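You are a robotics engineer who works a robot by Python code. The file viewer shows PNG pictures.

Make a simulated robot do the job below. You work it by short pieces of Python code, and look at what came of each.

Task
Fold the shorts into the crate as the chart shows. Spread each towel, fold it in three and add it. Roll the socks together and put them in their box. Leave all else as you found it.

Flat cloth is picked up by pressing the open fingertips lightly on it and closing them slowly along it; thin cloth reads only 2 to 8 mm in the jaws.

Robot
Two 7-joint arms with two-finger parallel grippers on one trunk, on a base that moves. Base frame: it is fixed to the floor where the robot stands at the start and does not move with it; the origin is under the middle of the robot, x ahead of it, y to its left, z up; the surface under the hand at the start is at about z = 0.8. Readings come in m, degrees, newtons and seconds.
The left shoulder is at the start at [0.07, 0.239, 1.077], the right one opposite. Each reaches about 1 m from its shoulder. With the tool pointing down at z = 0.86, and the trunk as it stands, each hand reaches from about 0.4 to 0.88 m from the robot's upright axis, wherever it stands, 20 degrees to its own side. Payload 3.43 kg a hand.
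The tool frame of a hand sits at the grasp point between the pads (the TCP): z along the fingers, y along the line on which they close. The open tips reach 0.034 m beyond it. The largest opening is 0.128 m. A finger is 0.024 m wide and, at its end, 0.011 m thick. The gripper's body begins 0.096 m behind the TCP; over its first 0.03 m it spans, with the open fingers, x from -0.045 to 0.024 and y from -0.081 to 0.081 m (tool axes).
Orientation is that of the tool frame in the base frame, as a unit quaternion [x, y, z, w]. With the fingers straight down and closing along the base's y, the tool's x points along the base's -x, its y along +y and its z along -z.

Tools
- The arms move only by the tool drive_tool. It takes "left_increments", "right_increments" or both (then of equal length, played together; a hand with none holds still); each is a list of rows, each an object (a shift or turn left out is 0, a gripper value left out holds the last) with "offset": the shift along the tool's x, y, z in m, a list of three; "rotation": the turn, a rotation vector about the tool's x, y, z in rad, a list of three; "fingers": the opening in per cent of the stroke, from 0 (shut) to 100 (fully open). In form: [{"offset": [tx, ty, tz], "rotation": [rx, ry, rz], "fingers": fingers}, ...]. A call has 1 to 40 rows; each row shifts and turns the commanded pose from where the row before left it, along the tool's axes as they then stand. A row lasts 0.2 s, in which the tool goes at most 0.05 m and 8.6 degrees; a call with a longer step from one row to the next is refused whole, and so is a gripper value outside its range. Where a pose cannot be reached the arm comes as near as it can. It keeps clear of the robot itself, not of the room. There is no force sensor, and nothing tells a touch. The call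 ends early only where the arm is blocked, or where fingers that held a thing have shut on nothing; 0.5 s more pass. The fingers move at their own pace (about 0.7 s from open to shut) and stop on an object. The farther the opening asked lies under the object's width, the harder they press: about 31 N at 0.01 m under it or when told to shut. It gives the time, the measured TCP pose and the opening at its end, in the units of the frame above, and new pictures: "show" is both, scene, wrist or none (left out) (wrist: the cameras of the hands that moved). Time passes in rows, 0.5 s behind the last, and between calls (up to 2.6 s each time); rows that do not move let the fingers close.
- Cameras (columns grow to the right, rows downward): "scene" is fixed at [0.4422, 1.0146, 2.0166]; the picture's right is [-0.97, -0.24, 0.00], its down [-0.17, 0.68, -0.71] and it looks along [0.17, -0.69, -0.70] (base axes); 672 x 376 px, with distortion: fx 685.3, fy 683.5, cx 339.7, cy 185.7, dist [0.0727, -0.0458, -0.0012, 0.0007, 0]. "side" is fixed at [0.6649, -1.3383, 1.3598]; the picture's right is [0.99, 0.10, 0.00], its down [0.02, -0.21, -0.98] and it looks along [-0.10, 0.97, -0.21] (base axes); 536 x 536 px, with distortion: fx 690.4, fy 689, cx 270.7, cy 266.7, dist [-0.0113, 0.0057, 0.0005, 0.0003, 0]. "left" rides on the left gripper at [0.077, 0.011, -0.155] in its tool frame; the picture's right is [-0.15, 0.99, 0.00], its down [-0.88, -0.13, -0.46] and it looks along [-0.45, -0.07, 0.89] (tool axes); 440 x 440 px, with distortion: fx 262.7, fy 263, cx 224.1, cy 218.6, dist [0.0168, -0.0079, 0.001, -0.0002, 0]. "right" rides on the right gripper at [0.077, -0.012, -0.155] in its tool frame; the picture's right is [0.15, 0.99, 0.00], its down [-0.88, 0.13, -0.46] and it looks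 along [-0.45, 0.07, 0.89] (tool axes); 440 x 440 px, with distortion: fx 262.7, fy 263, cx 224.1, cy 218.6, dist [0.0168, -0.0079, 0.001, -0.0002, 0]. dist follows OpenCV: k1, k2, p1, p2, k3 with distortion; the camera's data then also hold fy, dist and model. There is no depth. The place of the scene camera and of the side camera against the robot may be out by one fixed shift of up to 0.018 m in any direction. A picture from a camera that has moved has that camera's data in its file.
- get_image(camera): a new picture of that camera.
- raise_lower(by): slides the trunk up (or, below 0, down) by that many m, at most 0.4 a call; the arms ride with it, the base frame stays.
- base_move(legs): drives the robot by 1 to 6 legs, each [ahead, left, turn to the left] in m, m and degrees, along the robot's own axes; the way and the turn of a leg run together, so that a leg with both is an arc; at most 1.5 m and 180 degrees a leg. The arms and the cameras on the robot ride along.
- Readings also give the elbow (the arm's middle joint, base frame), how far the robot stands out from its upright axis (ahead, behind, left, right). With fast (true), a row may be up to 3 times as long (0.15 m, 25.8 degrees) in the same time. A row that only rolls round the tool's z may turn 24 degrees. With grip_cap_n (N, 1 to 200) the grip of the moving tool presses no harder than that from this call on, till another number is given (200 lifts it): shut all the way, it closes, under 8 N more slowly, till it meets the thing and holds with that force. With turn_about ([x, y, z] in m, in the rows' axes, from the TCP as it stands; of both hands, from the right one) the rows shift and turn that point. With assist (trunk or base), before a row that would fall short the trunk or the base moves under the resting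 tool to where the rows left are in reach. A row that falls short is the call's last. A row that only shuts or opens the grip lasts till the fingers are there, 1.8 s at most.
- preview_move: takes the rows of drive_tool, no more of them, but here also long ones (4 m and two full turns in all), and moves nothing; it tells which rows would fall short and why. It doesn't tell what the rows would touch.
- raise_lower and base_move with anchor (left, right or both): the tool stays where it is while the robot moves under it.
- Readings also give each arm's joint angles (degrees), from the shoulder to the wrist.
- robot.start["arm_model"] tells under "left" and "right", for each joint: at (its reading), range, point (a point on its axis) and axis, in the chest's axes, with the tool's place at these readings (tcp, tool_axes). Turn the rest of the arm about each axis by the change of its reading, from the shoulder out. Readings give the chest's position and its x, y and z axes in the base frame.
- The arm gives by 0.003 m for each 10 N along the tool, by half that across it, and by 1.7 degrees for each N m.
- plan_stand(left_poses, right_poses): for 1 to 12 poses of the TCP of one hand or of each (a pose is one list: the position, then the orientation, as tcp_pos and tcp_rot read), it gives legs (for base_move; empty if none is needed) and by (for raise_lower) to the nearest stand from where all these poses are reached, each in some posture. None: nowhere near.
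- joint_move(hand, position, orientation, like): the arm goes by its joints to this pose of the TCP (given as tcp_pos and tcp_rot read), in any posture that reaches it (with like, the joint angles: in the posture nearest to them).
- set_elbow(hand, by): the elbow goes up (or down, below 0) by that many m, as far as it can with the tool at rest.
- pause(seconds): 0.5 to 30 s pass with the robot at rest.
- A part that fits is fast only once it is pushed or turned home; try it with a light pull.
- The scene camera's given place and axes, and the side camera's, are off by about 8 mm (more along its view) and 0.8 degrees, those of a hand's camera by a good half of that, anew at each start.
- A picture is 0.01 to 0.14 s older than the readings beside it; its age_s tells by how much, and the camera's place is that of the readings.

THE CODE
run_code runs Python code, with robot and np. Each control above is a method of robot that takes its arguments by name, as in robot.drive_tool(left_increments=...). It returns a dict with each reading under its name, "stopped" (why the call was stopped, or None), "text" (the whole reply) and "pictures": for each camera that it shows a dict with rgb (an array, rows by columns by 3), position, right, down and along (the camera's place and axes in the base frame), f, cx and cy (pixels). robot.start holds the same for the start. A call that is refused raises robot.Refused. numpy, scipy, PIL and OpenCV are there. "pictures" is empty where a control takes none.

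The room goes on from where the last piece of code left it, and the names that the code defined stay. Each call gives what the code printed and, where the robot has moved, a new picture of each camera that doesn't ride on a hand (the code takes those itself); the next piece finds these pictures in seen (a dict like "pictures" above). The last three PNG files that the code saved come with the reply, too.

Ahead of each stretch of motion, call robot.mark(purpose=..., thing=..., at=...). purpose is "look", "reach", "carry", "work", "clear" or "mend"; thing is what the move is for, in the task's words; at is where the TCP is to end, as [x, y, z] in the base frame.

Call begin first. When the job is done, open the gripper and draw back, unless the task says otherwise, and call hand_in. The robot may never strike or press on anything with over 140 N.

Request:
begin()

```text
The code runs in /workdir/runs/start0.
clock: 0.0
left_tcp_pos: [0.3814, 0.2235, 1.3814]
left_tcp_rot: [0.002, 1.0, -0.002, 0.0]
left_gripper_width: 0.128
left_joint angles: [167.4, 30.1, -120.2, 81.9, -28.7, 115.1, -132.3]
left_elbow: [0.17, 0.43, 1.449]
right_tcp_pos: [0.4952, -0.1654, 1.3855]
right_tcp_rot: [0.0, 1.0, 0.0, 0.0]
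right_gripper_width: 0.128
right_joint angles: [156.8, 16.5, -123.6, 61.1, -31.5, 115.1, -141.5]
right_elbow: [0.251, -0.335, 1.454]
trunk travel left (down, up): [-0.557, 0.383]
robot x, y, heading: [0.0001, 0.0006, 0.1]
stands out: [0.55, 0.3, 0.52, 0.42]
chest position: [0.0029, 0.0004, 1.0764]
chest axes: [[1.0, 0.0, -0.0027], [0.0, 1.0, -0.0004], [0.0027, 0.0004, 1.0]]
at 0 s; pictures: scene, side
```

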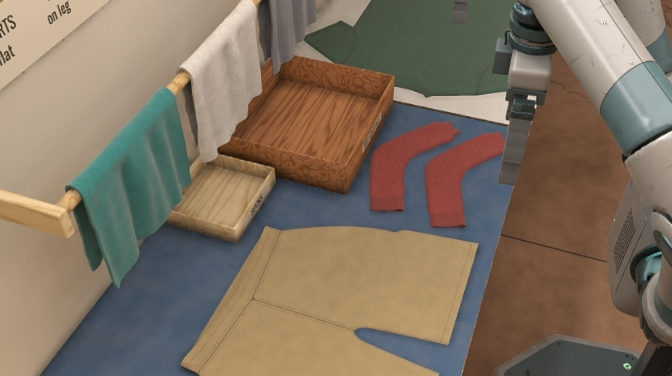

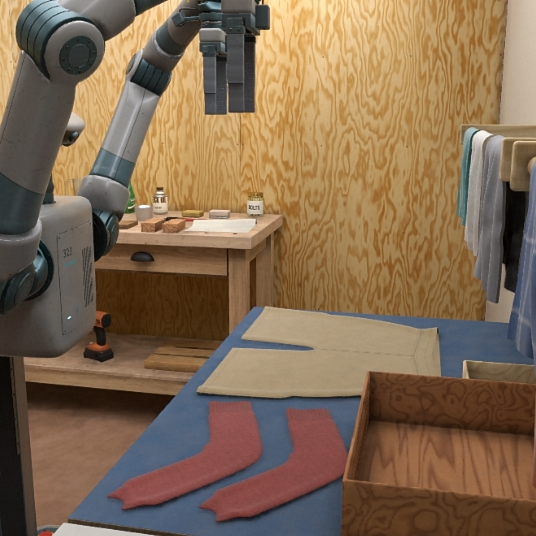

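```python
from PIL import Image
import json
print(robot.start.keys())
for k,v in robot.start.items():
    if k not in('pictures','text'): print(k, v)
P={}
for c in ['scene','side','left','right']:
    r=robot.get_image(camera=c)
    p=r['pictures'][c]; P[c]=p
    print(c,{k:v for k,v in p.items() if k!='rgb'})
Image.fromarray(P['left']['rgb']).resize((880,880),Image.LANCZOS).save('l.png')
Image.fromarray(P['right']['rgb']).resize((880,880),Image.LANCZOS).save('r.png')
Image.fromarray(P['scene']['rgb']).resize((1344,752),Image.LANCZOS).save('s.png')
```

```text
dict_keys(['stopped', 'text', 'clock', 'left_tcp_pos', 'left_tcp_rot', 'left_gripper_width', 'left_joint angles', 'left_elbow', 'right_tcp_pos', 'right_tcp_rot', 'right_gripper_width', 'right_joint angles', 'right_elbow', 'trunk travel left (down, up)', 'robot x, y, heading', 'stands out', 'chest position', 'chest axes', 'pictures', 'arm_model'])
stopped None
clock 0.0
left_tcp_pos [0.3814, 0.2235, 1.3814]
left_tcp_rot [0.002, 1.0, -0.002, 0.0]
left_gripper_width 0.128
left_joint angles [167.4, 30.1, -120.2, 81.9, -28.7, 115.1, -132.3]
left_elbow [0.17, 0.43, 1.449]
right_tcp_pos [0.4952, -0.1654, 1.3855]
right_tcp_rot [0.0, 1.0, 0.0, 0.0]
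right_gripper_width 0.128
right_joint angles [156.8, 16.5, -123.6, 61.1, -31.5, 115.1, -141.5]
right_elbow [0.251, -0.335, 1.454]
trunk travel left (down, up) [-0.557, 0.383]
robot x, y, heading [0.0001, 0.0006, 0.1]
stands out [0.55, 0.3, 0.52, 0.42]
chest position [0.0029, 0.0004, 1.0764]
chest axes [[1.0, 0.0, -0.0027], [0.0, 1.0, -0.0004], [0.0027, 0.0004, 1.0]]
arm_model {'left': {'at': [167.44, 30.07, -120.24, 81.94, -28.66, 115.14, -132.27], 'range': [[-66.0, 170.0], [-23.0, 147.0], [-147.0, 147.0], [2.0, 144.0], [-164.0, 164.0], [-115.0, 115.0], [-172.0, 172.0]], 'point': [[0.0671, 0.1629, 0.0006], [0.0671, 0.239, 0.0006], [0.0909, 0.3034, 0.1093], [0.1658, 0.4292, 0.3731], [0.2343, 0.3766, 0.4452], [0.3728, 0.2232, 0.5436], [0.373, 0.223, 0.4886]], 'axis': [[0.0, -1.0, -0.0004], [-0.9767, -0.0001, 0.2147], [-0.1858, -0.5008, -0.8454], [0.7896, 0.436, -0.4318], [-0.6051, 0.6702, -0.4298], [0.7417, 0.6707, 0.0014], [-0.0048, 0.0031, 1.0]], 'slides': [False, False, False, False, False, False, False], 'tcp': [0.3739, 0.2225, 0.3076], 'tool_axes': [[-1.0, 0.0026, -0.0048], [0.0027, 1.0, -0.0031], [0.0048, -0.0031, -1.0]]}, 'right': {'at': [156.85, 16.46, -123.56, 61.07, -31.46, 115.1, -141.55], 'range': [[-66.0, 170.0], [-23.0, 147.0], [-147.0, 147.0], [2.0, 144.0], [-164.0, 164.0], [-115.0, 115.0], [-172.0, 172.0]], 'point': [[0.0671, -0.1637, 0.0005], [0.0671, -0.2398, 0.0005], [0.1152, -0.2763, 0.1139], [0.2472, -0.3353, 0.3787], [0.3246, -0.2955, 0.45], [0.4865, -0.1668, 0.5481], [0.4868, -0.1667, 0.4931]], 'axis': [[0.0, -1.0, -0.0004], [0.9205, 0.0001, -0.3907], [0.3747, -0.2837, 0.8827], [-0.7059, 0.53, 0.4699], [0.7074, 0.5622, 0.4285], [-0.6215, 0.7834, -0.0019], [0.0049, 0.0014, -1.0]], 'slides': [False, False, False, False, False, False, False], 'tcp': [0.4877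, -0.1664, 0.3121], 'tool_axes': [[-1.0, 0.0005, -0.0049], [0.0005, 1.0, 0.0014], [0.0049, 0.0014, -1.0]]}}
scene {'position': array([0.4422, 1.0146, 2.0166]), 'right': array([-0.9713, -0.2378,  0.    ]), 'down': array([-0.1676,  0.6844, -0.7096]), 'along': array([ 0.1688, -0.6892, -0.7046]), 'f': 685.3, 'cx': 339.7, 'cy': 185.7, 'fy': 683.5, 'dist': array([ 0.0727, -0.0458, -0.0012,  0.0007,  0.    ]), 'model': 'radial', 'age_s': 0.086}
side {'position': array([ 0.6649, -1.3383,  1.3598]), 'right': array([0.9946, 0.1039, 0.    ]), 'down': array([ 0.0221, -0.2119, -0.977 ]), 'along': array([-0.1015,  0.9717, -0.2131]), 'f': 690.4, 'cx': 270.7, 'cy': 266.7, 'fy': 689.0, 'dist': array([-0.0113,  0.0057,  0.0005,  0.0003,  0.    ]), 'model': 'radial', 'age_s': 0.055}
left {'position': array([0.3037, 0.236 , 1.5376]), 'right': array([ 0.1478,  0.989 , -0.0034]), 'down': array([ 0.8806, -0.13  ,  0.4557]), 'along': array([ 0.4502, -0.0703, -0.8902]), 'f': 262.7, 'cx': 224.1, 'cy': 218.6, 'fy': 263.0, 'dist': array([ 0.0168, -0.0079,  0.001 , -0.0002,  0.    ]), 'model': 'radial', 'age_s': 0.052}
right {'position': array([ 0.4173, -0.1781,  1.5424]), 'right': array([-0.1471,  0.9891,  0.0012]), 'down': array([0.8805, 0.1304, 0.4557]), 'along': array([ 0.4507,  0.0681, -0.8901]), 'f': 262.7, 'cx': 224.1, 'cy': 218.6, 'fy': 263.0, 'dist': array([ 0.0168, -0.0079,  0.001 , -0.0002,  0.    ]), 'model': 'radial', 'age_s': 0.022}
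at 0 s; pictures: l.png, r.png, s.png
```

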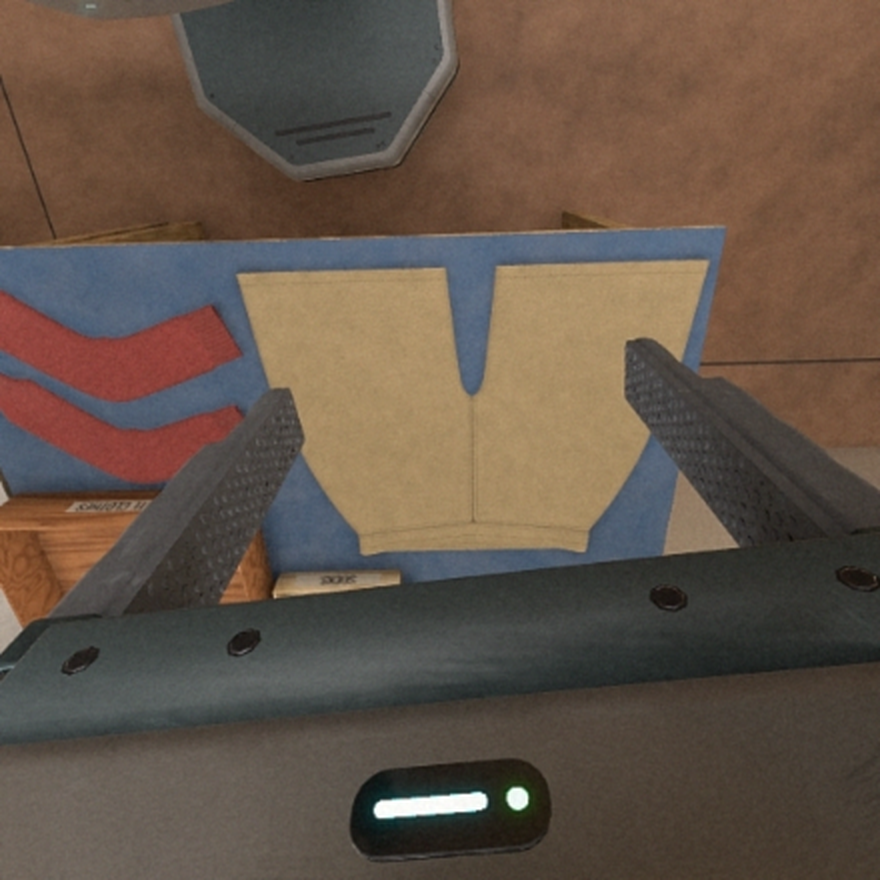

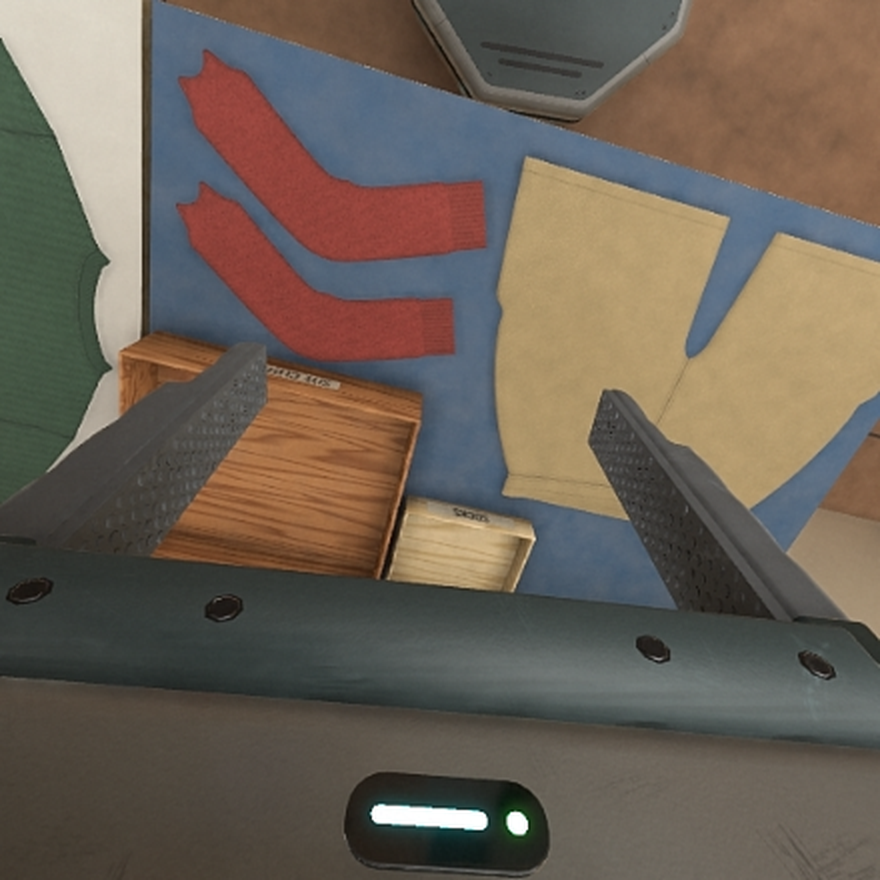

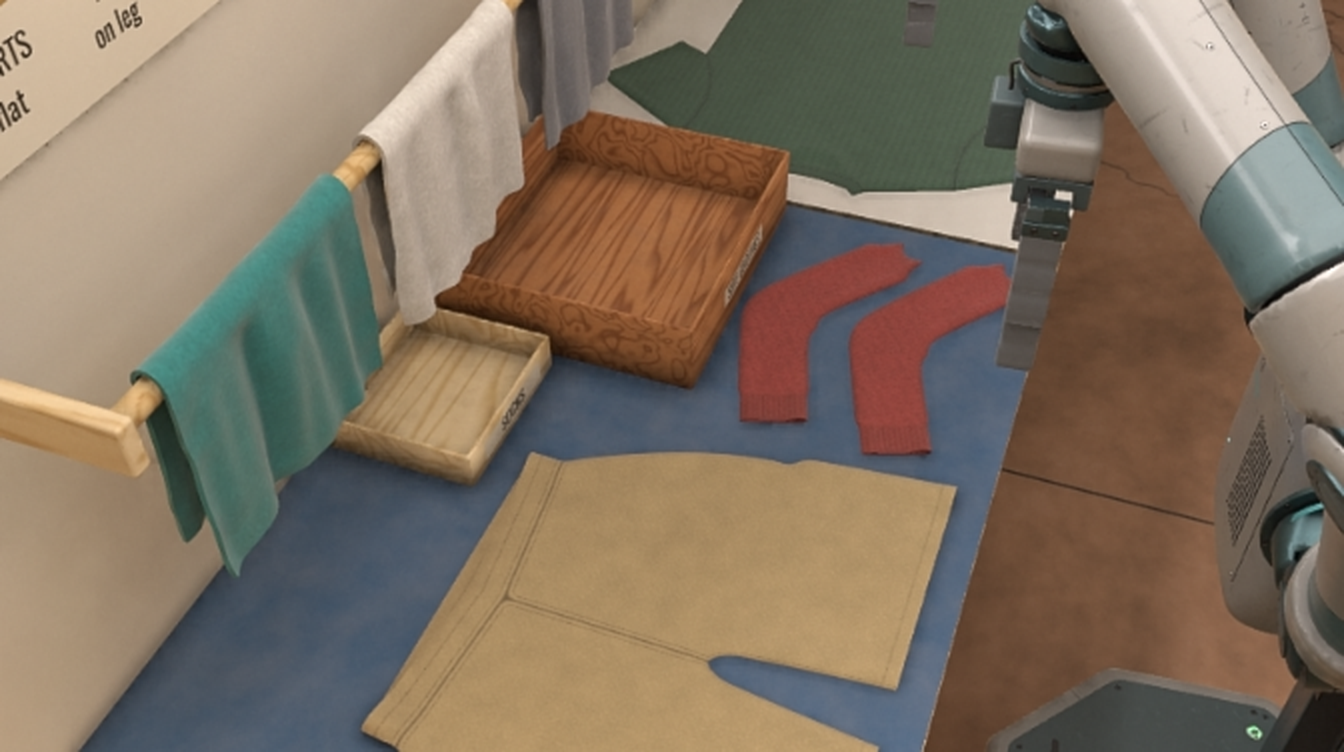

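```python
import cv2
from scipy.spatial.transform import Rotation as R
def ray(p,u,v):
    K=np.array([[p['f'],0,p['cx']],[0,p['fy'],p['cy']],[0,0,1.]])
    x,y=cv2.undistortPoints(np.array([[[u,v]]],float),K,np.array(p['dist'],float))[0,0]
    d=np.array(p['along'])+x*np.array(p['right'])+y*np.array(p['down'])
    return np.array(p['position'],float),d/np.linalg.norm(d)
def onz(p,u,v,z=0.8):
    o,d=ray(p,u,v); return o+d*(z-o[2])/d[2]
def onx(p,u,v,x):
    o,d=ray(p,u,v); return o+d*(x-o[0])/d[0]
def tri(*obs):
    A=np.zeros((3,3));b=np.zeros(3);rs=[]
    for p,u,v in obs:
        o,d=ray(p,u,v);M=np.eye(3)-np.outer(d,d);A+=M;b+=M@o;rs.append((o,M))
    X=np.linalg.solve(A,b)
    return X.round(4),[round(float(np.linalg.norm(M@(X-o))),4) for o,M in rs]
def proj(p,X):
    X=np.atleast_2d(np.array(X,float))-np.array(p['position'])
    c=np.stack([X@np.array(p['right']),X@np.array(p['down']),X@np.array(p['along'])],1)
    x=c[:,0]/c[:,2];y=c[:,1]/c[:,2];k1,k2,p1,p2,k3=p['dist']
    r2=x*x+y*y;f=1+k1*r2+k2*r2*r2+k3*r2**3
    xd=x*f+2*p1*x*y+p2*(r2+2*x*x);yd=y*f+p1*(r2+2*y*y)+2*p2*x*y
    uv=np.stack([p['f']*xd+p['cx'],p['fy']*yd+p['cy']],1)
    uv[(c[:,2]<=0.01)|(r2>2.0)]=-1e4
    return uv
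def crop(p,u0,v0,u1,v1,s,name):
    im=Image.fromarray(p['rgb'][v0:v1,u0:u1]).resize(((u1-u0)*s,(v1-v0)*s),Image.LANCZOS); im.save(name)
def ortho(p,name=None,z=0.8,xr=(0.25,1.15),yr=(-0.75,0.75),res=0.00125,grid=0.1):
    # picture: up = +x, left = +y
    xs=np.arange(xr[1],xr[0],-res);ys=np.arange(yr[1],yr[0],-res)
    Y,X=np.meshgrid(ys,xs)
    uv=proj(p,np.stack([X.ravel(),Y.ravel(),np.full(X.size,z)],1)).astype(np.float32)
    im=cv2.remap(np.ascontiguousarray(p['rgb']),uv[:,0].reshape(X.shape),uv[:,1].reshape(X.shape),cv2.INTER_CUBIC)
    if grid:
        ov=im.copy()
        for x in np.arange(np.ceil(xr[0]/grid)*grid,xr[1],grid):
            r=int(round((xr[1]-x)/res));cv2.line(ov,(0,r),(im.shape[1],r),(255,255,255),1)
        for y in np.arange(np.ceil(yr[0]/grid)*grid,yr[1],grid):
            c=int(round((yr[1]-y)/res));cv2.line(ov,(c,0),(c,im.shape[0]),(255,255,255),1)
        im=cv2.addWeighted(im,0.7,ov,0.3,0)
        for x in np.arange(np.ceil(xr[0]/grid)*grid,xr[1],grid):
            r=int(round((xr[1]-x)/res));cv2.putText(im,'%.2f'%x,(2,r-2),0,0.4,(255,255,0),1)
        for y in np.arange(np.ceil(yr[0]/grid)*grid,yr[1],grid):
            c=int(round((yr[1]-y)/res));cv2.putText(im,'%.2f'%y,(c+2,12),0,0.4,(255,255,0),1)
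    if name: Image.fromarray(im).save(name)
    return im
P0=dict(P)
crop(P['side'],268,100,536,536,3,'a.png')
ortho(P['scene'],'b.png');ortho(P['right'],'c.png')
print(tri((P['scene'],478,243.5),(P['side'],197,391),(P['left'],119,137),(P['right'],263,78.5)))
print(tri((P['scene'],354,331),(P['side'],314,349),(P['left'],236.5,198),(P['right'],345,178)))
print(tri((P['scene'],395,76),(P['side'],343,481),(P['right'],60,176)))
print(tri((P['scene'],66,188),(P['side'],470,128)))
```

```text
(array([ 0.3853, -0.0685,  0.812 ]), [0.012, 0.0109, 0.0055, 0.0175])
(array([0.6067, 0.2244, 0.806 ]), [0.0115, 0.0124, 0.0036, 0.0156])
(array([ 0.6721, -0.5408,  0.9063]), [0.0134, 0.0033, 0.0118])
(array([0.9751, 0.4423, 1.333 ]), [0.001, 0.001])
at 0 s; pictures: a.png, b.png, c.png
```

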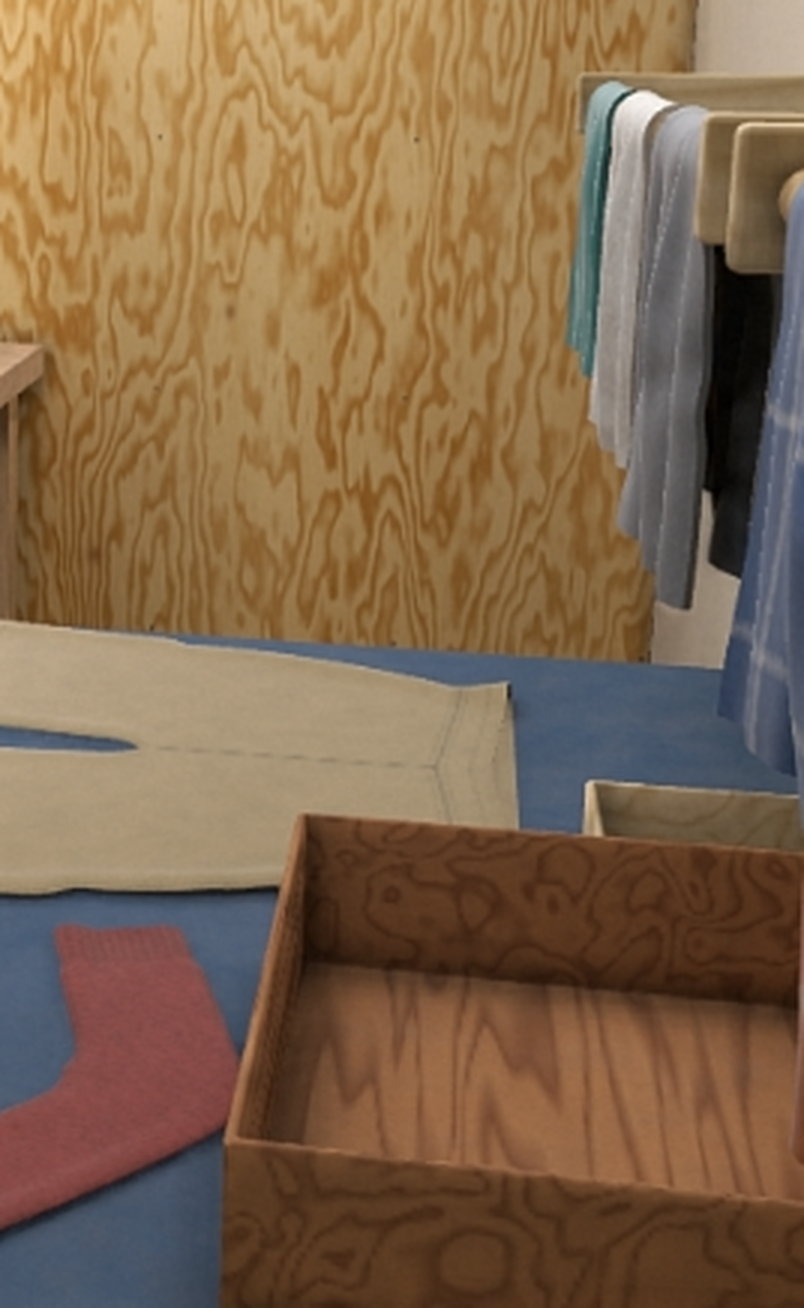

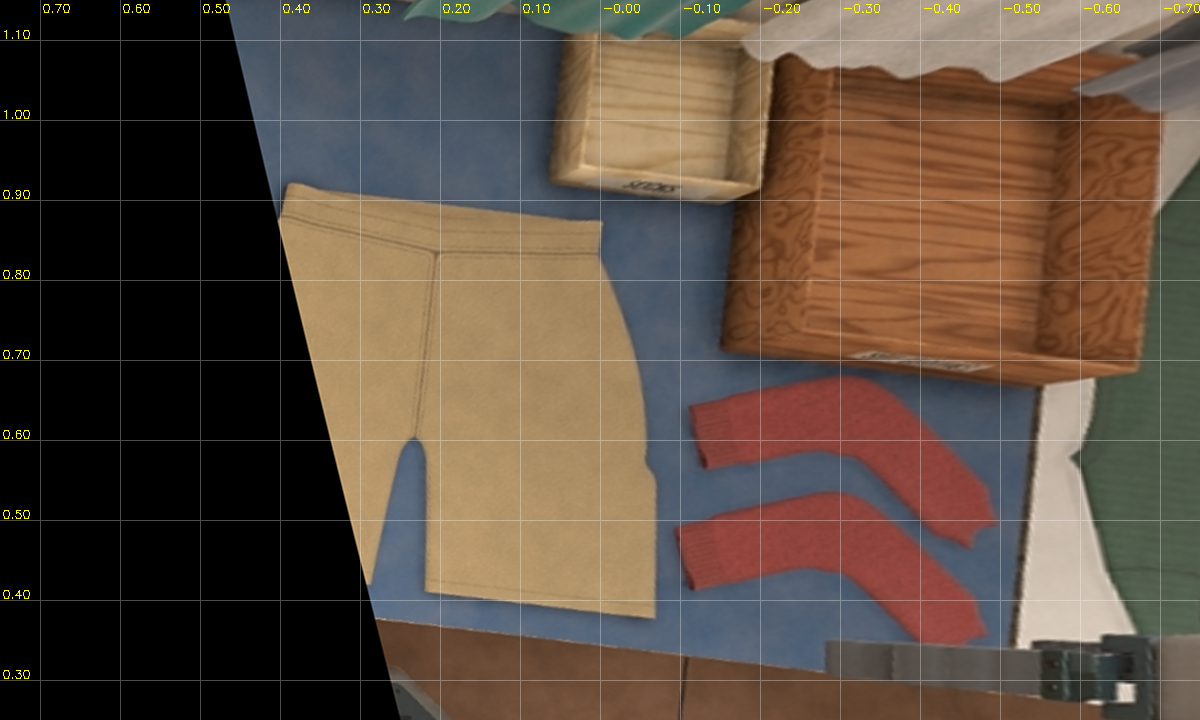

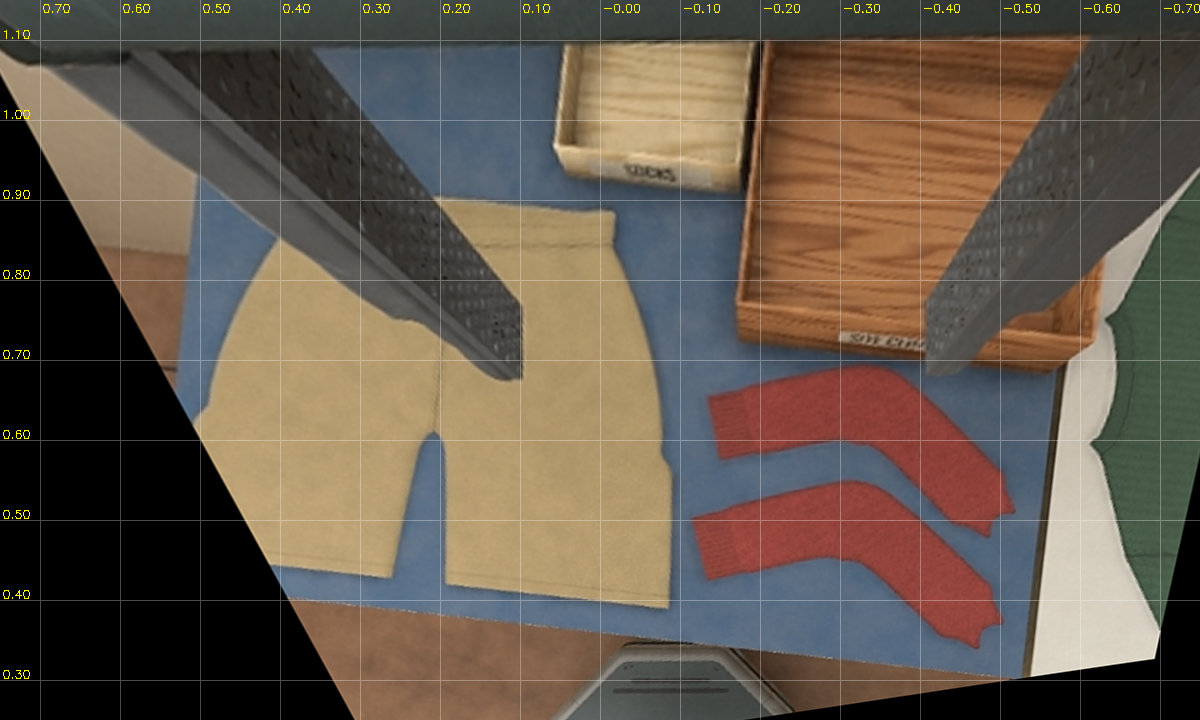

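```python
from scipy.spatial.transform import Slerp
from scipy.interpolate import PchipInterpolator, CubicSpline
print(onz(P['scene'],112,283),onz(P['scene'],40,376))
for uv in [(0,90),(110,0),(5,25),(60,12)]: print(uv,onx(P['scene'],*uv,1.24))
DOWN=R.from_quat([0,1,0,0])
def ori(yaw=0,pitch=0,roll=0):
    # yaw about Z; pitch: fingers swing toward own forward; roll: fingers swing toward own left
    return R.from_euler('z',yaw,degrees=True)*R.from_euler('y',-pitch,degrees=True)*R.from_euler('x',roll,degrees=True)*DOWN
S={}   # last readings
CMD={}
def upd(r):
    for k,v in r.items():
        if k not in('pictures','text'): S[k]=v
def sync(h=None):
    for hh in (['left','right'] if h is None else [h]):
        f=CMD[hh][2] if hh in CMD else 100
        CMD[hh]=(np.array(S[hh+'_tcp_pos'],float),R.from_quat(S[hh+'_tcp_rot']),f)
upd(robot.start);sync()
def incs(h,poses,start=None):
    p,q,f=start or CMD[h];out=[]
    for p2,q2,f2 in poses:
        row={'offset':[float(x) for x in q.inv().apply(np.array(p2)-p)],'rotation':[float(x) for x in (q.inv()*q2).as_rotvec()]}
        if f2 is not None: row['fingers']=float(np.clip(f2,0,100))
        out.append(row);p,q=np.array(p2,float),q2
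    return out
def curves(wl=None,wr=None,v=0.04,w=7.5,ease=True,nmin=2):
    # waypoints (pos,rot,fingers); None keeps the value before; both hands share the timing
    W={}
    for h,ws in(('left',wl),('right',wr)):
        if ws is None: continue
        L=[CMD[h]]
        for x in ws:
            x=list(x)+[None]*(3-len(x))
            L.append((np.array(x[0],float) if x[0] is not None else L[-1][0],x[1] if x[1] is not None else L[-1][1],x[2] if x[2] is not None else L[-1][2]))
        W[h]=L
    n=len(next(iter(W.values())))
    d=[max(max(np.linalg.norm(L[i+1][0]-L[i][0])/v,np.degrees((L[i][1].inv()*L[i+1][1]).magnitude())/w) for L in W.values()) for i in range(n-1)]
    d=np.maximum(d,0.3);t=np.r_[0,np.cumsum(d)]
    N=max(nmin,int(np.ceil(t[-1]+(1.0 if ease else 0))))
    while True:
        wts=np.ones(N)
        if ease and N>=3: wts[0]=wts[-1]=0.5
        s=np.cumsum(wts)/wts.sum()*t[-1];s=np.minimum(s,t[-1]);out={};ok=True
        for h,L in W.items():
            pp=PchipInterpolator(t,np.array([x[0] for x in L]))(s) if n>2 else L[0][0]+np.outer(s/t[-1],L[1][0]-L[0][0])
            qq=Slerp(t,R.concatenate([x[1] for x in L]))(s);ff=np.interp(s,t,[x[2] for x in L])
            out[h]=[(pp[i],qq[i],ff[i]) for i in range(N)]
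            for r_ in incs(h,out[h]):
                if np.linalg.norm(r_['offset'])>0.0495 or np.degrees(np.linalg.norm(r_['rotation']))>8.5: ok=False
        if ok: return out
        N+=1
def status():
    for h in('left','right'):
        e=np.array(S[h+'_tcp_pos'])-CMD[h][0];a=np.degrees((R.from_quat(S[h+'_tcp_rot']).inv()*CMD[h][1]).magnitude())
        print(h,S[h+'_tcp_pos'],'err mm',(e*1000).round(1),'deg %.1f'%a,'w',S[h+'_gripper_width'],'J',S[h+'_joint angles'],'elb',S[h+'_elbow'])
    print('clock',S['clock'],'base',S['robot x, y, heading'],'chest',S['chest position'])
def play(C,quiet=False,**kw):
    N=len(next(iter(C.values())))
    for i in range(0,N,40):
        a={h+'_increments':incs(h,C[h][i:i+40]) for h in C}
        r=robot.drive_tool(**a,**kw);upd(r)
        for h in C:
            p,q,f=C[h][i:i+40][-1];CMD[h]=(np.array(p,float),q,f if f is not None else CMD[h][2])
        if r['stopped']:
            print('STOPPED',r['stopped']);print(r['text']);status()
            for h in C: sync(h)
            raise RuntimeError('stopped')
    if not quiet: status()
    return r
def prev(C):
    N=len(next(iter(C.values())));k=int(np.ceil(N/40))
    idx=list(range(N-1,-1,-k))[::-1]
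    r=robot.preview_move(**{h+'_increments':incs(h,[C[h][i] for i in idx]) for h in C});print(N,'rows:',r['text']);return r
def go(wl=None,wr=None,v=0.04,w=7.5,ease=True,quiet=False,**kw): return play(curves(wl,wr,v,w,ease),quiet=quiet,**kw)
def snap(*cams):
    for c in cams or ('scene','side','left','right'): P[c]=robot.get_image(camera=c)['pictures'][c]
def show(c,name,s=2,flip=None):
    im=Image.fromarray(P[c]['rgb']);im=im.resize((int(im.width*s),int(im.height*s)),Image.LANCZOS)
    if flip: im=im.rotate(180)
    im.save(name)
prev(curves([((0.62,0.25,1.38),ori(0,78))]))
prev(curves(None,[((0.55,-0.2,1.33),ori(-10,70))]))
```

```text
[1.14563635 0.23773544 0.8       ] [1.17468334 0.47545158 0.8       ]
(0, 90) [1.24       0.21560482 1.28977755]
(110, 0) [ 1.24       -0.16806179  1.25067443]
(5, 25) [1.24       0.14728993 1.3767074 ]
(60, 12) [1.24000000e+00 7.94155947e-04 1.31806308e+00]
12 rows: every row is in reach
11 rows: every row is in reach
at 0 s; pictures: scene, side
```

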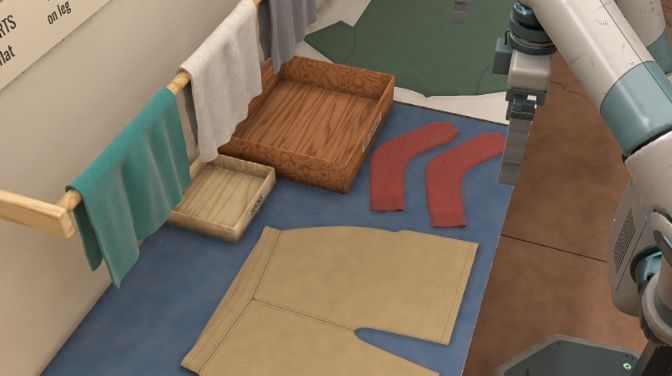

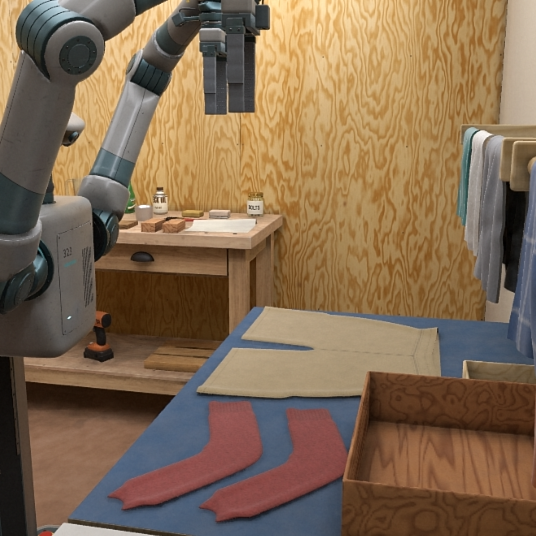

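```python
C=curves(None,[((0.60,-0.08,1.44),ori(3,74))])
prev(C)
robot.mark(purpose='look',thing='the chart',at=[0.60,-0.08,1.44])
play(C)
snap('right');show('right','r.png',3,flip=True)
Pchart=P['right']
```

```text
11 rows: every row is in reach
left [0.3818, 0.2237, 1.3817] err mm [0.4 0.2 0.3] deg 0.1 w 0.128 J [167.4, 30.0, -120.2, 81.7, -28.7, 115.3, -132.4] elb [0.17, 0.429, 1.448]
right [0.5986, -0.0806, 1.4407] err mm [-1.4 -0.6  0.7] deg 0.2 w 0.128 J [154.9, 26.1, -103.6, 100.4, -100.9, 71.5, -104.1] elb [0.246, -0.4, 1.434]
clock 3.6 base [0.0001, 0.0006, 0.1] chest [0.0027, 0.0004, 1.0759]
at 4 s; pictures: scene, side, r.png
```

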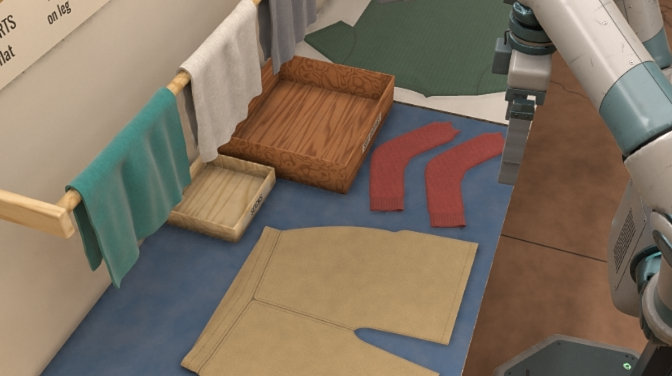

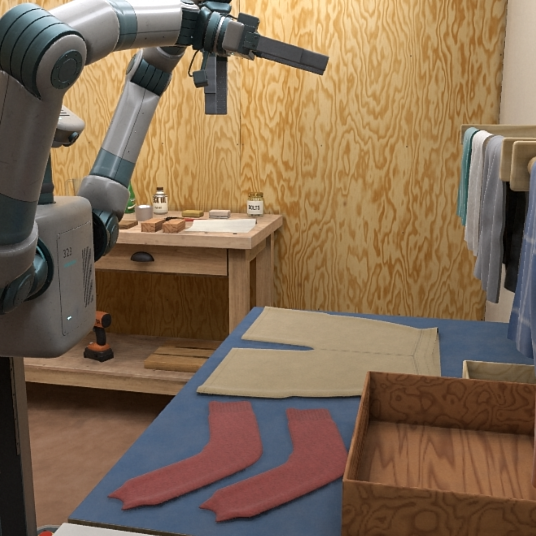

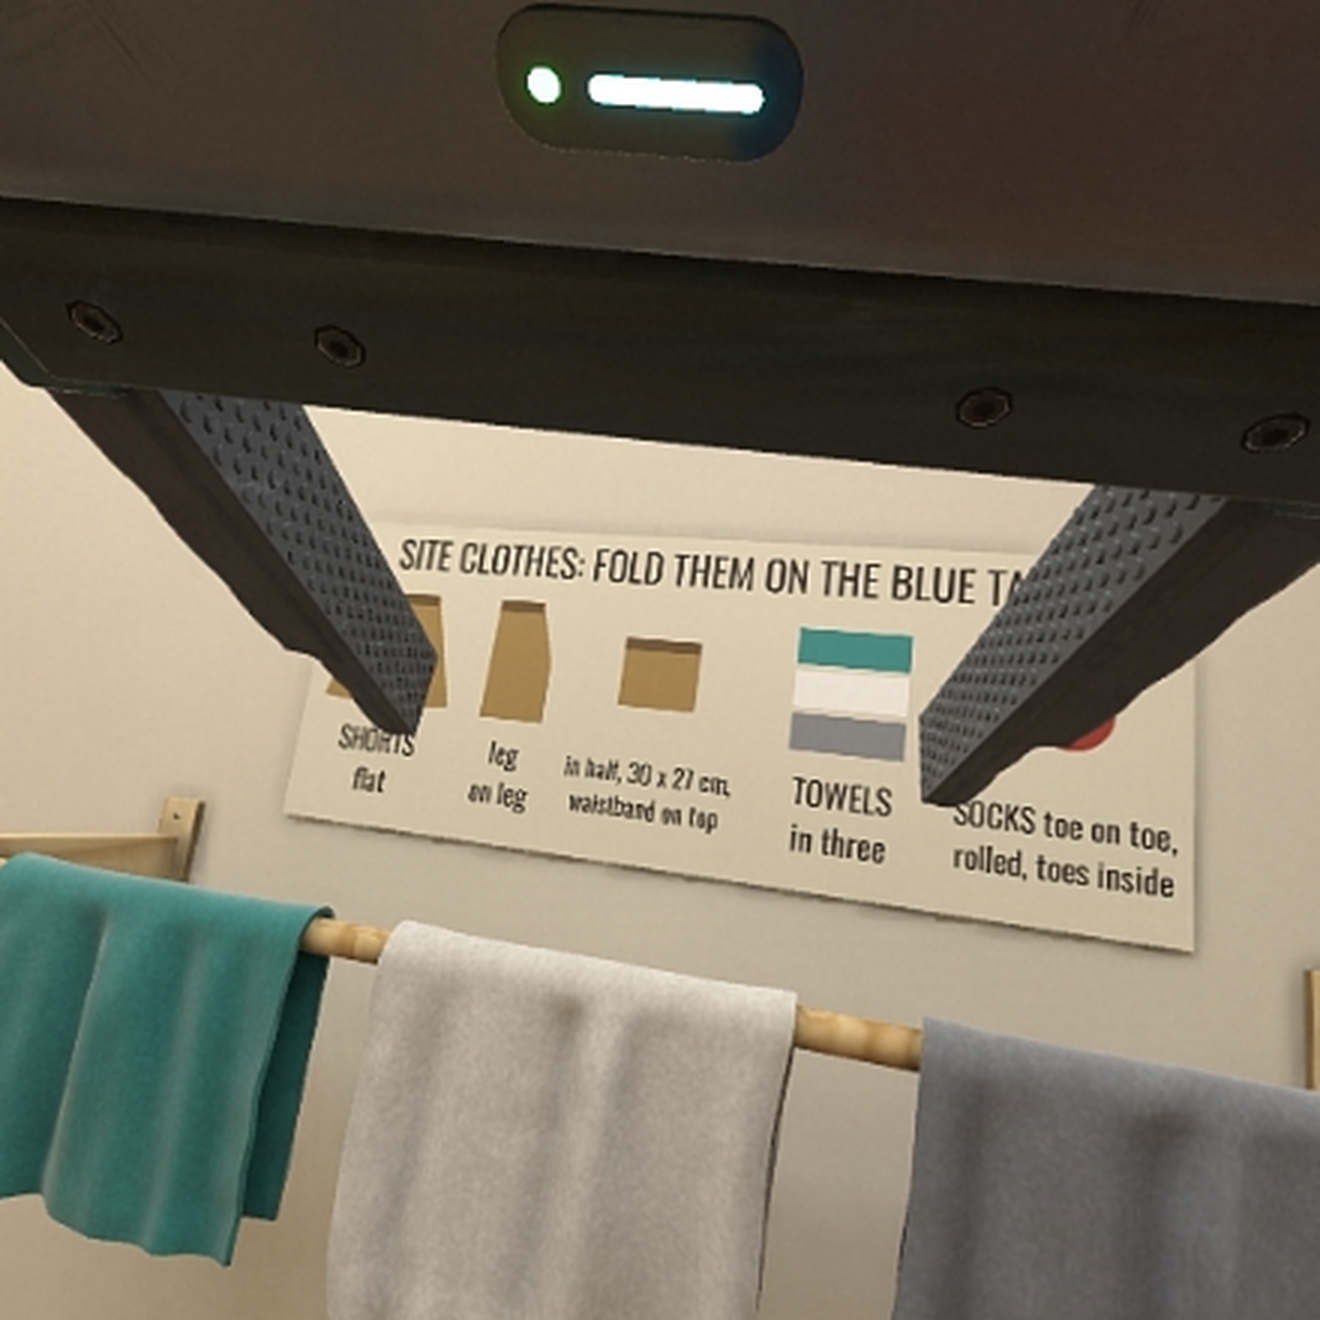

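```python
TH=np.radians(-6.2)
ex=np.array([np.cos(TH),np.sin(TH),0]);ey=np.array([-np.sin(TH),np.cos(TH),0]);ez=np.array([0,0,1.])
def T(a,b,z): return a*ex+b*ey+z*ez      # table-aligned frame -> base
def Ti(X): X=np.array(X);return np.array([X@ex,X@ey,X@ez]).T.round(4)
def wallview(p,a,name,br=(-0.6,0.7),zr=(0.95,1.75),res=0.001,grid=0.1):
    bs=np.arange(br[1],br[0],-res);zs=np.arange(zr[1],zr[0],-res);B,Z=np.meshgrid(bs,zs)
    X=a*ex+B.reshape(-1,1)*ey+Z.reshape(-1,1)*ez
    uv=proj(p,X).astype(np.float32)
    im=cv2.remap(np.ascontiguousarray(p['rgb']),uv[:,0].reshape(B.shape),uv[:,1].reshape(B.shape),cv2.INTER_CUBIC)
    if grid:
        ov=im.copy()
        for z in np.arange(np.ceil(zr[0]/grid)*grid,zr[1],grid):
            r=int(round((zr[1]-z)/res));cv2.line(ov,(0,r),(im.shape[1],r),(255,255,255),1);cv2.putText(im,'%.2f'%z,(2,r-2),0,0.4,(255,0,0),1)
        for b in np.arange(np.ceil(br[0]/grid)*grid,br[1],grid):
            c=int(round((br[1]-b)/res));cv2.line(ov,(c,0),(c,im.shape[0]),(255,255,255),1);cv2.putText(im,'%.2f'%b,(c+2,12),0,0.4,(255,0,0),1)
        im=cv2.addWeighted(im,0.7,ov,0.3,0)
    Image.fromarray(im).save(name)
# average a few pictures against grain
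ims=[robot.get_image(camera='right')['pictures']['right']['rgb'].astype(float) for i in range(6)]
Pchart=dict(Pchart);Pchart['rgb']=np.mean(ims,0).astype(np.uint8)
def fl(u,v): return (440-(u+.5)/3-.5,440-(v+.5)/3-.5)
print('chart corner',Ti(tri((Pchart,*fl(1193,951)),(P0['scene'],112,0))[0]))
for a,b in [((333,912),(166,87)),((400,922),(180,68)),((797,993),(251,0)),((230,1266),(191,183))]:
    X,e=tri((Pchart,*fl(*a)),(P0['scene'],*b));print(X,Ti(X),e)
wallview(Pchart,1.115,'a.png',br=(-0.45,0.55),zr=(1.35,1.8),res=0.0007,grid=0)
wallview(Pchart,0.92,'b.png')
wallview(P0['scene'],0.905,'c.png')
```

```text
chart corner [ 1.3448 -0.3039  1.2469]
[0.9611 0.1532 1.311 ] [0.9389 0.2561 1.311 ] [0.0069, 0.0069]
[0.9557 0.1023 1.3142] [0.9391 0.2049 1.3142] [0.0049, 0.0049]
[ 0.9103 -0.1517  1.3164] [ 0.9214 -0.0525  1.3164] [0.0081, 0.0081]
[0.9477 0.1676 1.099 ] [0.9241 0.269  1.099 ] [0.0094, 0.0094]
at 4 s; pictures: a.png, b.png, c.png
```

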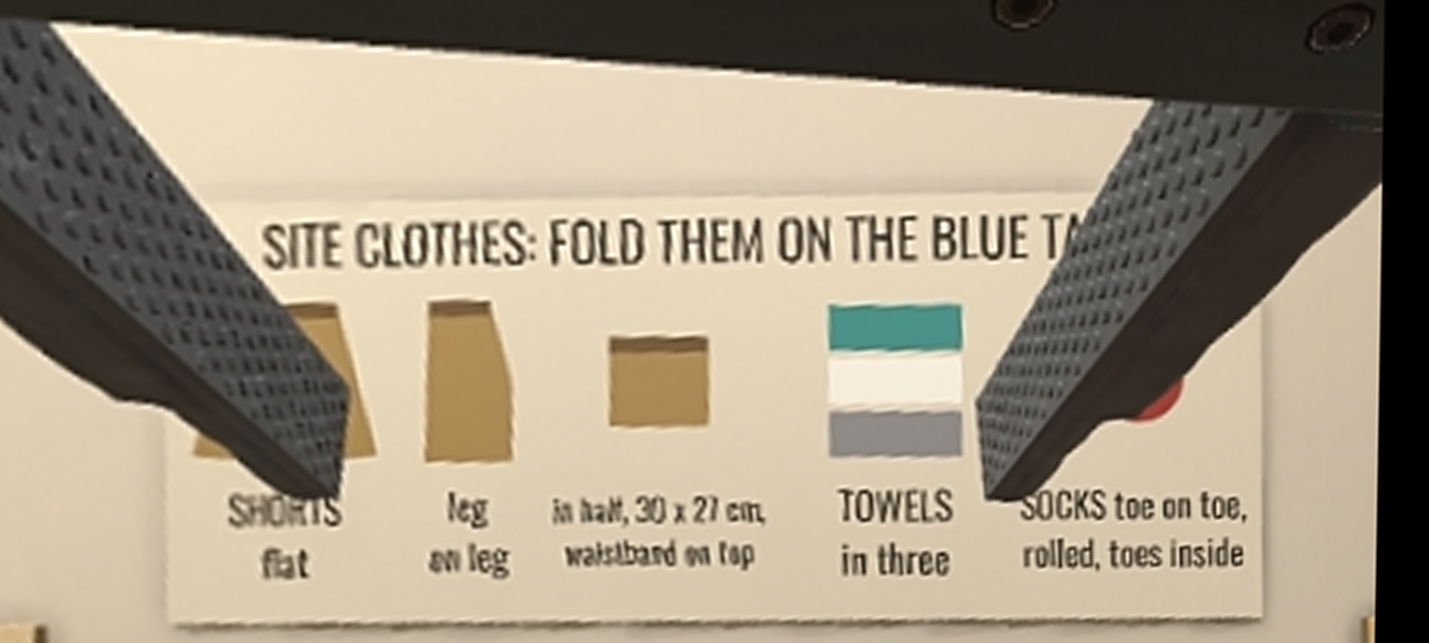

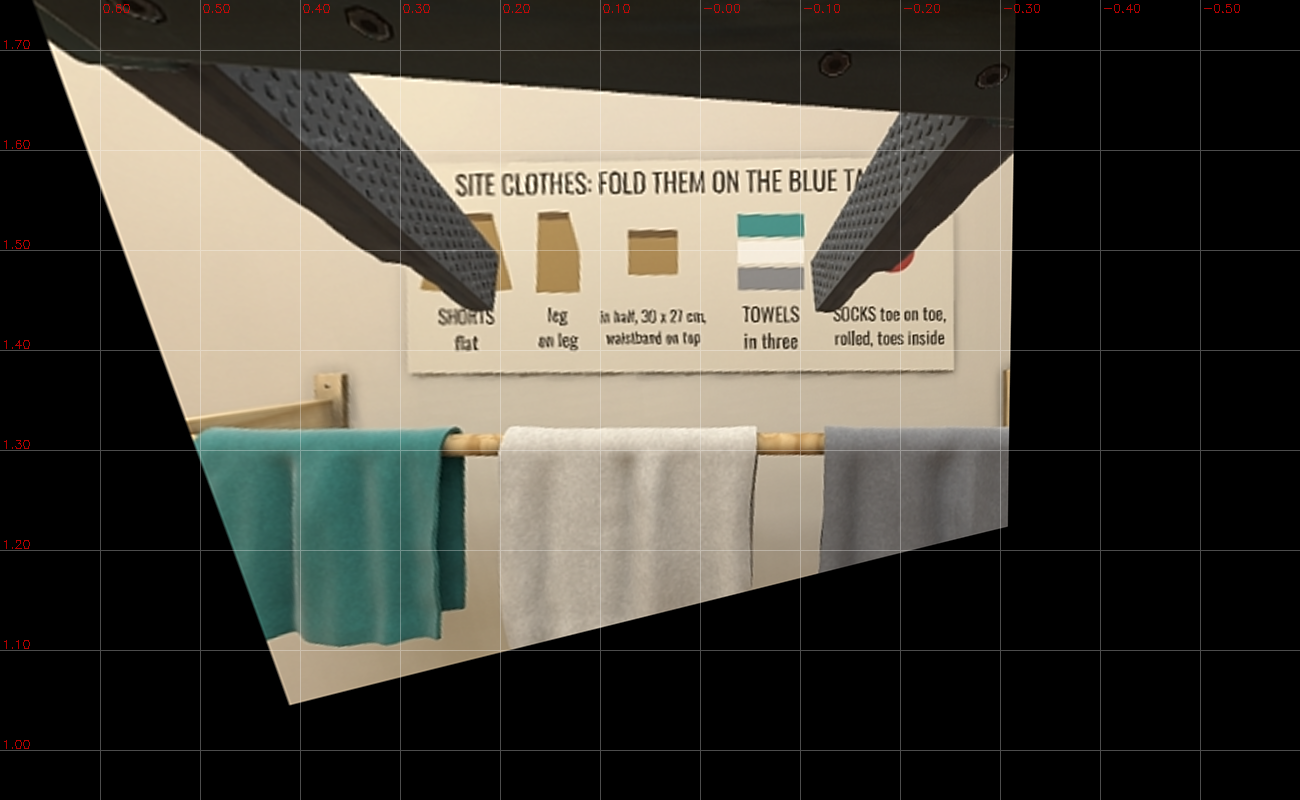

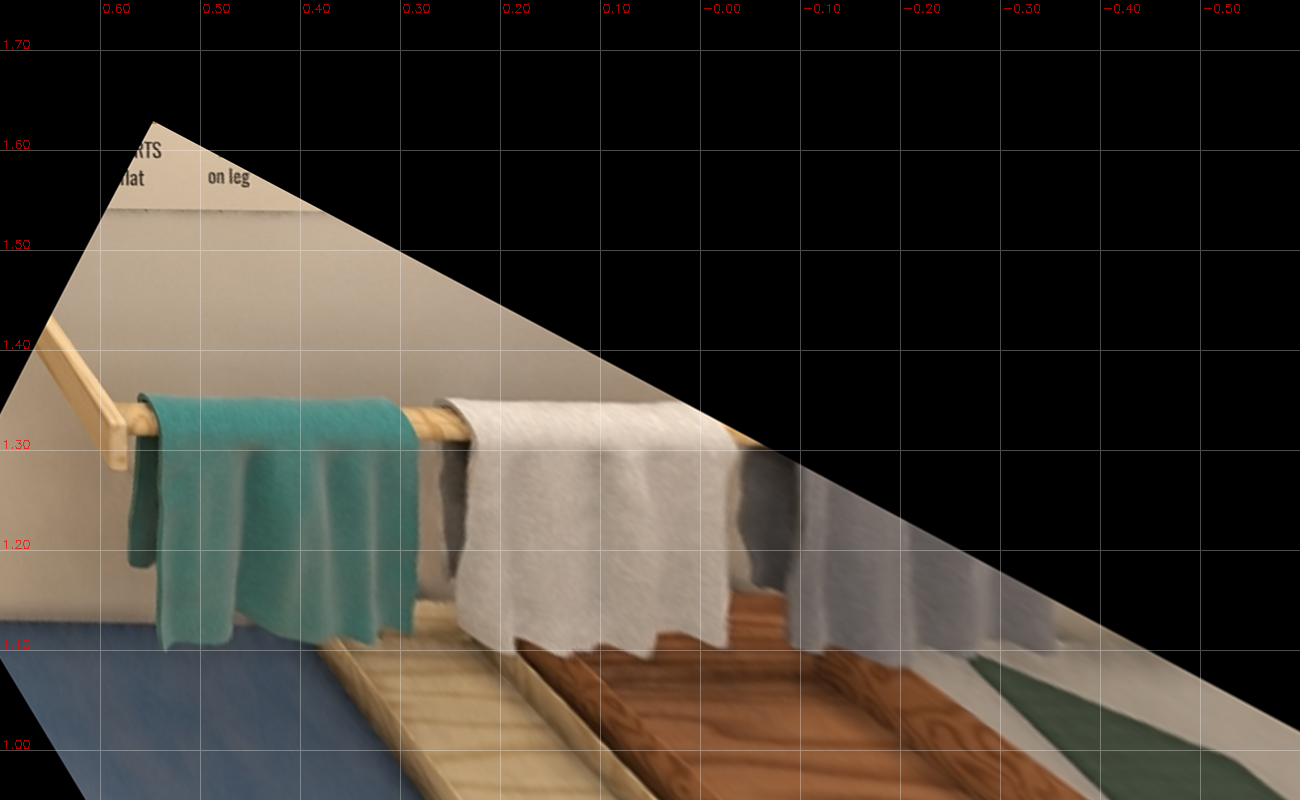

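```python
def tipsX(pos,quat,w):
    q=R.from_quat(quat);out=[]
    for sy in(1,-1):
        for sx in (1,-1):
            for t in (0,0.011): out.append(np.array(pos)+q.apply([sx*0.012,sy*(w/2+t),0.034]))
    return np.array(out)
def zoom(p,X,u0,v0,u1,v1,s):
    im=np.array(Image.fromarray(p['rgb'][v0:v1,u0:u1]).resize(((u1-u0)*s,(v1-v0)*s),Image.LANCZOS))
    if X is not None:
        for u,v in proj(p,X): cv2.circle(im,(int((u-u0+.5)*s),int((v-v0+.5)*s)),2,(255,0,0),-1)
    return im
st=robot.start
XL=tipsX(st['left_tcp_pos'],st['left_tcp_rot'],0.128);XR=tipsX(st['right_tcp_pos'],st['right_tcp_rot'],0.128)
Image.fromarray(np.vstack([zoom(P0['left'],XL,100,150,360,260,5),zoom(P0['right'],XR,90,150,350,260,5)])).save('a.png')
snap('side','scene')
XR2=tipsX(S['right_tcp_pos'],S['right_tcp_rot'],0.128)
Image.fromarray(np.hstack([zoom(P0['side'],np.vstack([XL,XR]),190,60,270,130,6),zoom(P['side'],XR2,280,30,350,100,6),zoom(P0['scene'],XL,480,130,540,200,6)])).save('b.png')
print(proj(P0['left'],XL).round(1),proj(P0['right'],XR).round(1))
```

```text
[[306.5 171. ]
 [321.5 168.9]
 [306.5 200.5]
 [320.8 198.6]
 [139.7 194.1]
 [125.9 196. ]
 [148.2 221.3]
 [135.1 223. ]] [[308.8 194.2]
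 [322.4 196.2]
 [300.2 221.3]
 [313.2 223. ]
 [142.7 170.7]
 [127.7 168.6]
 [142.5 200.1]
 [128.2 198.2]]
at 4 s; pictures: a.png, b.png
```

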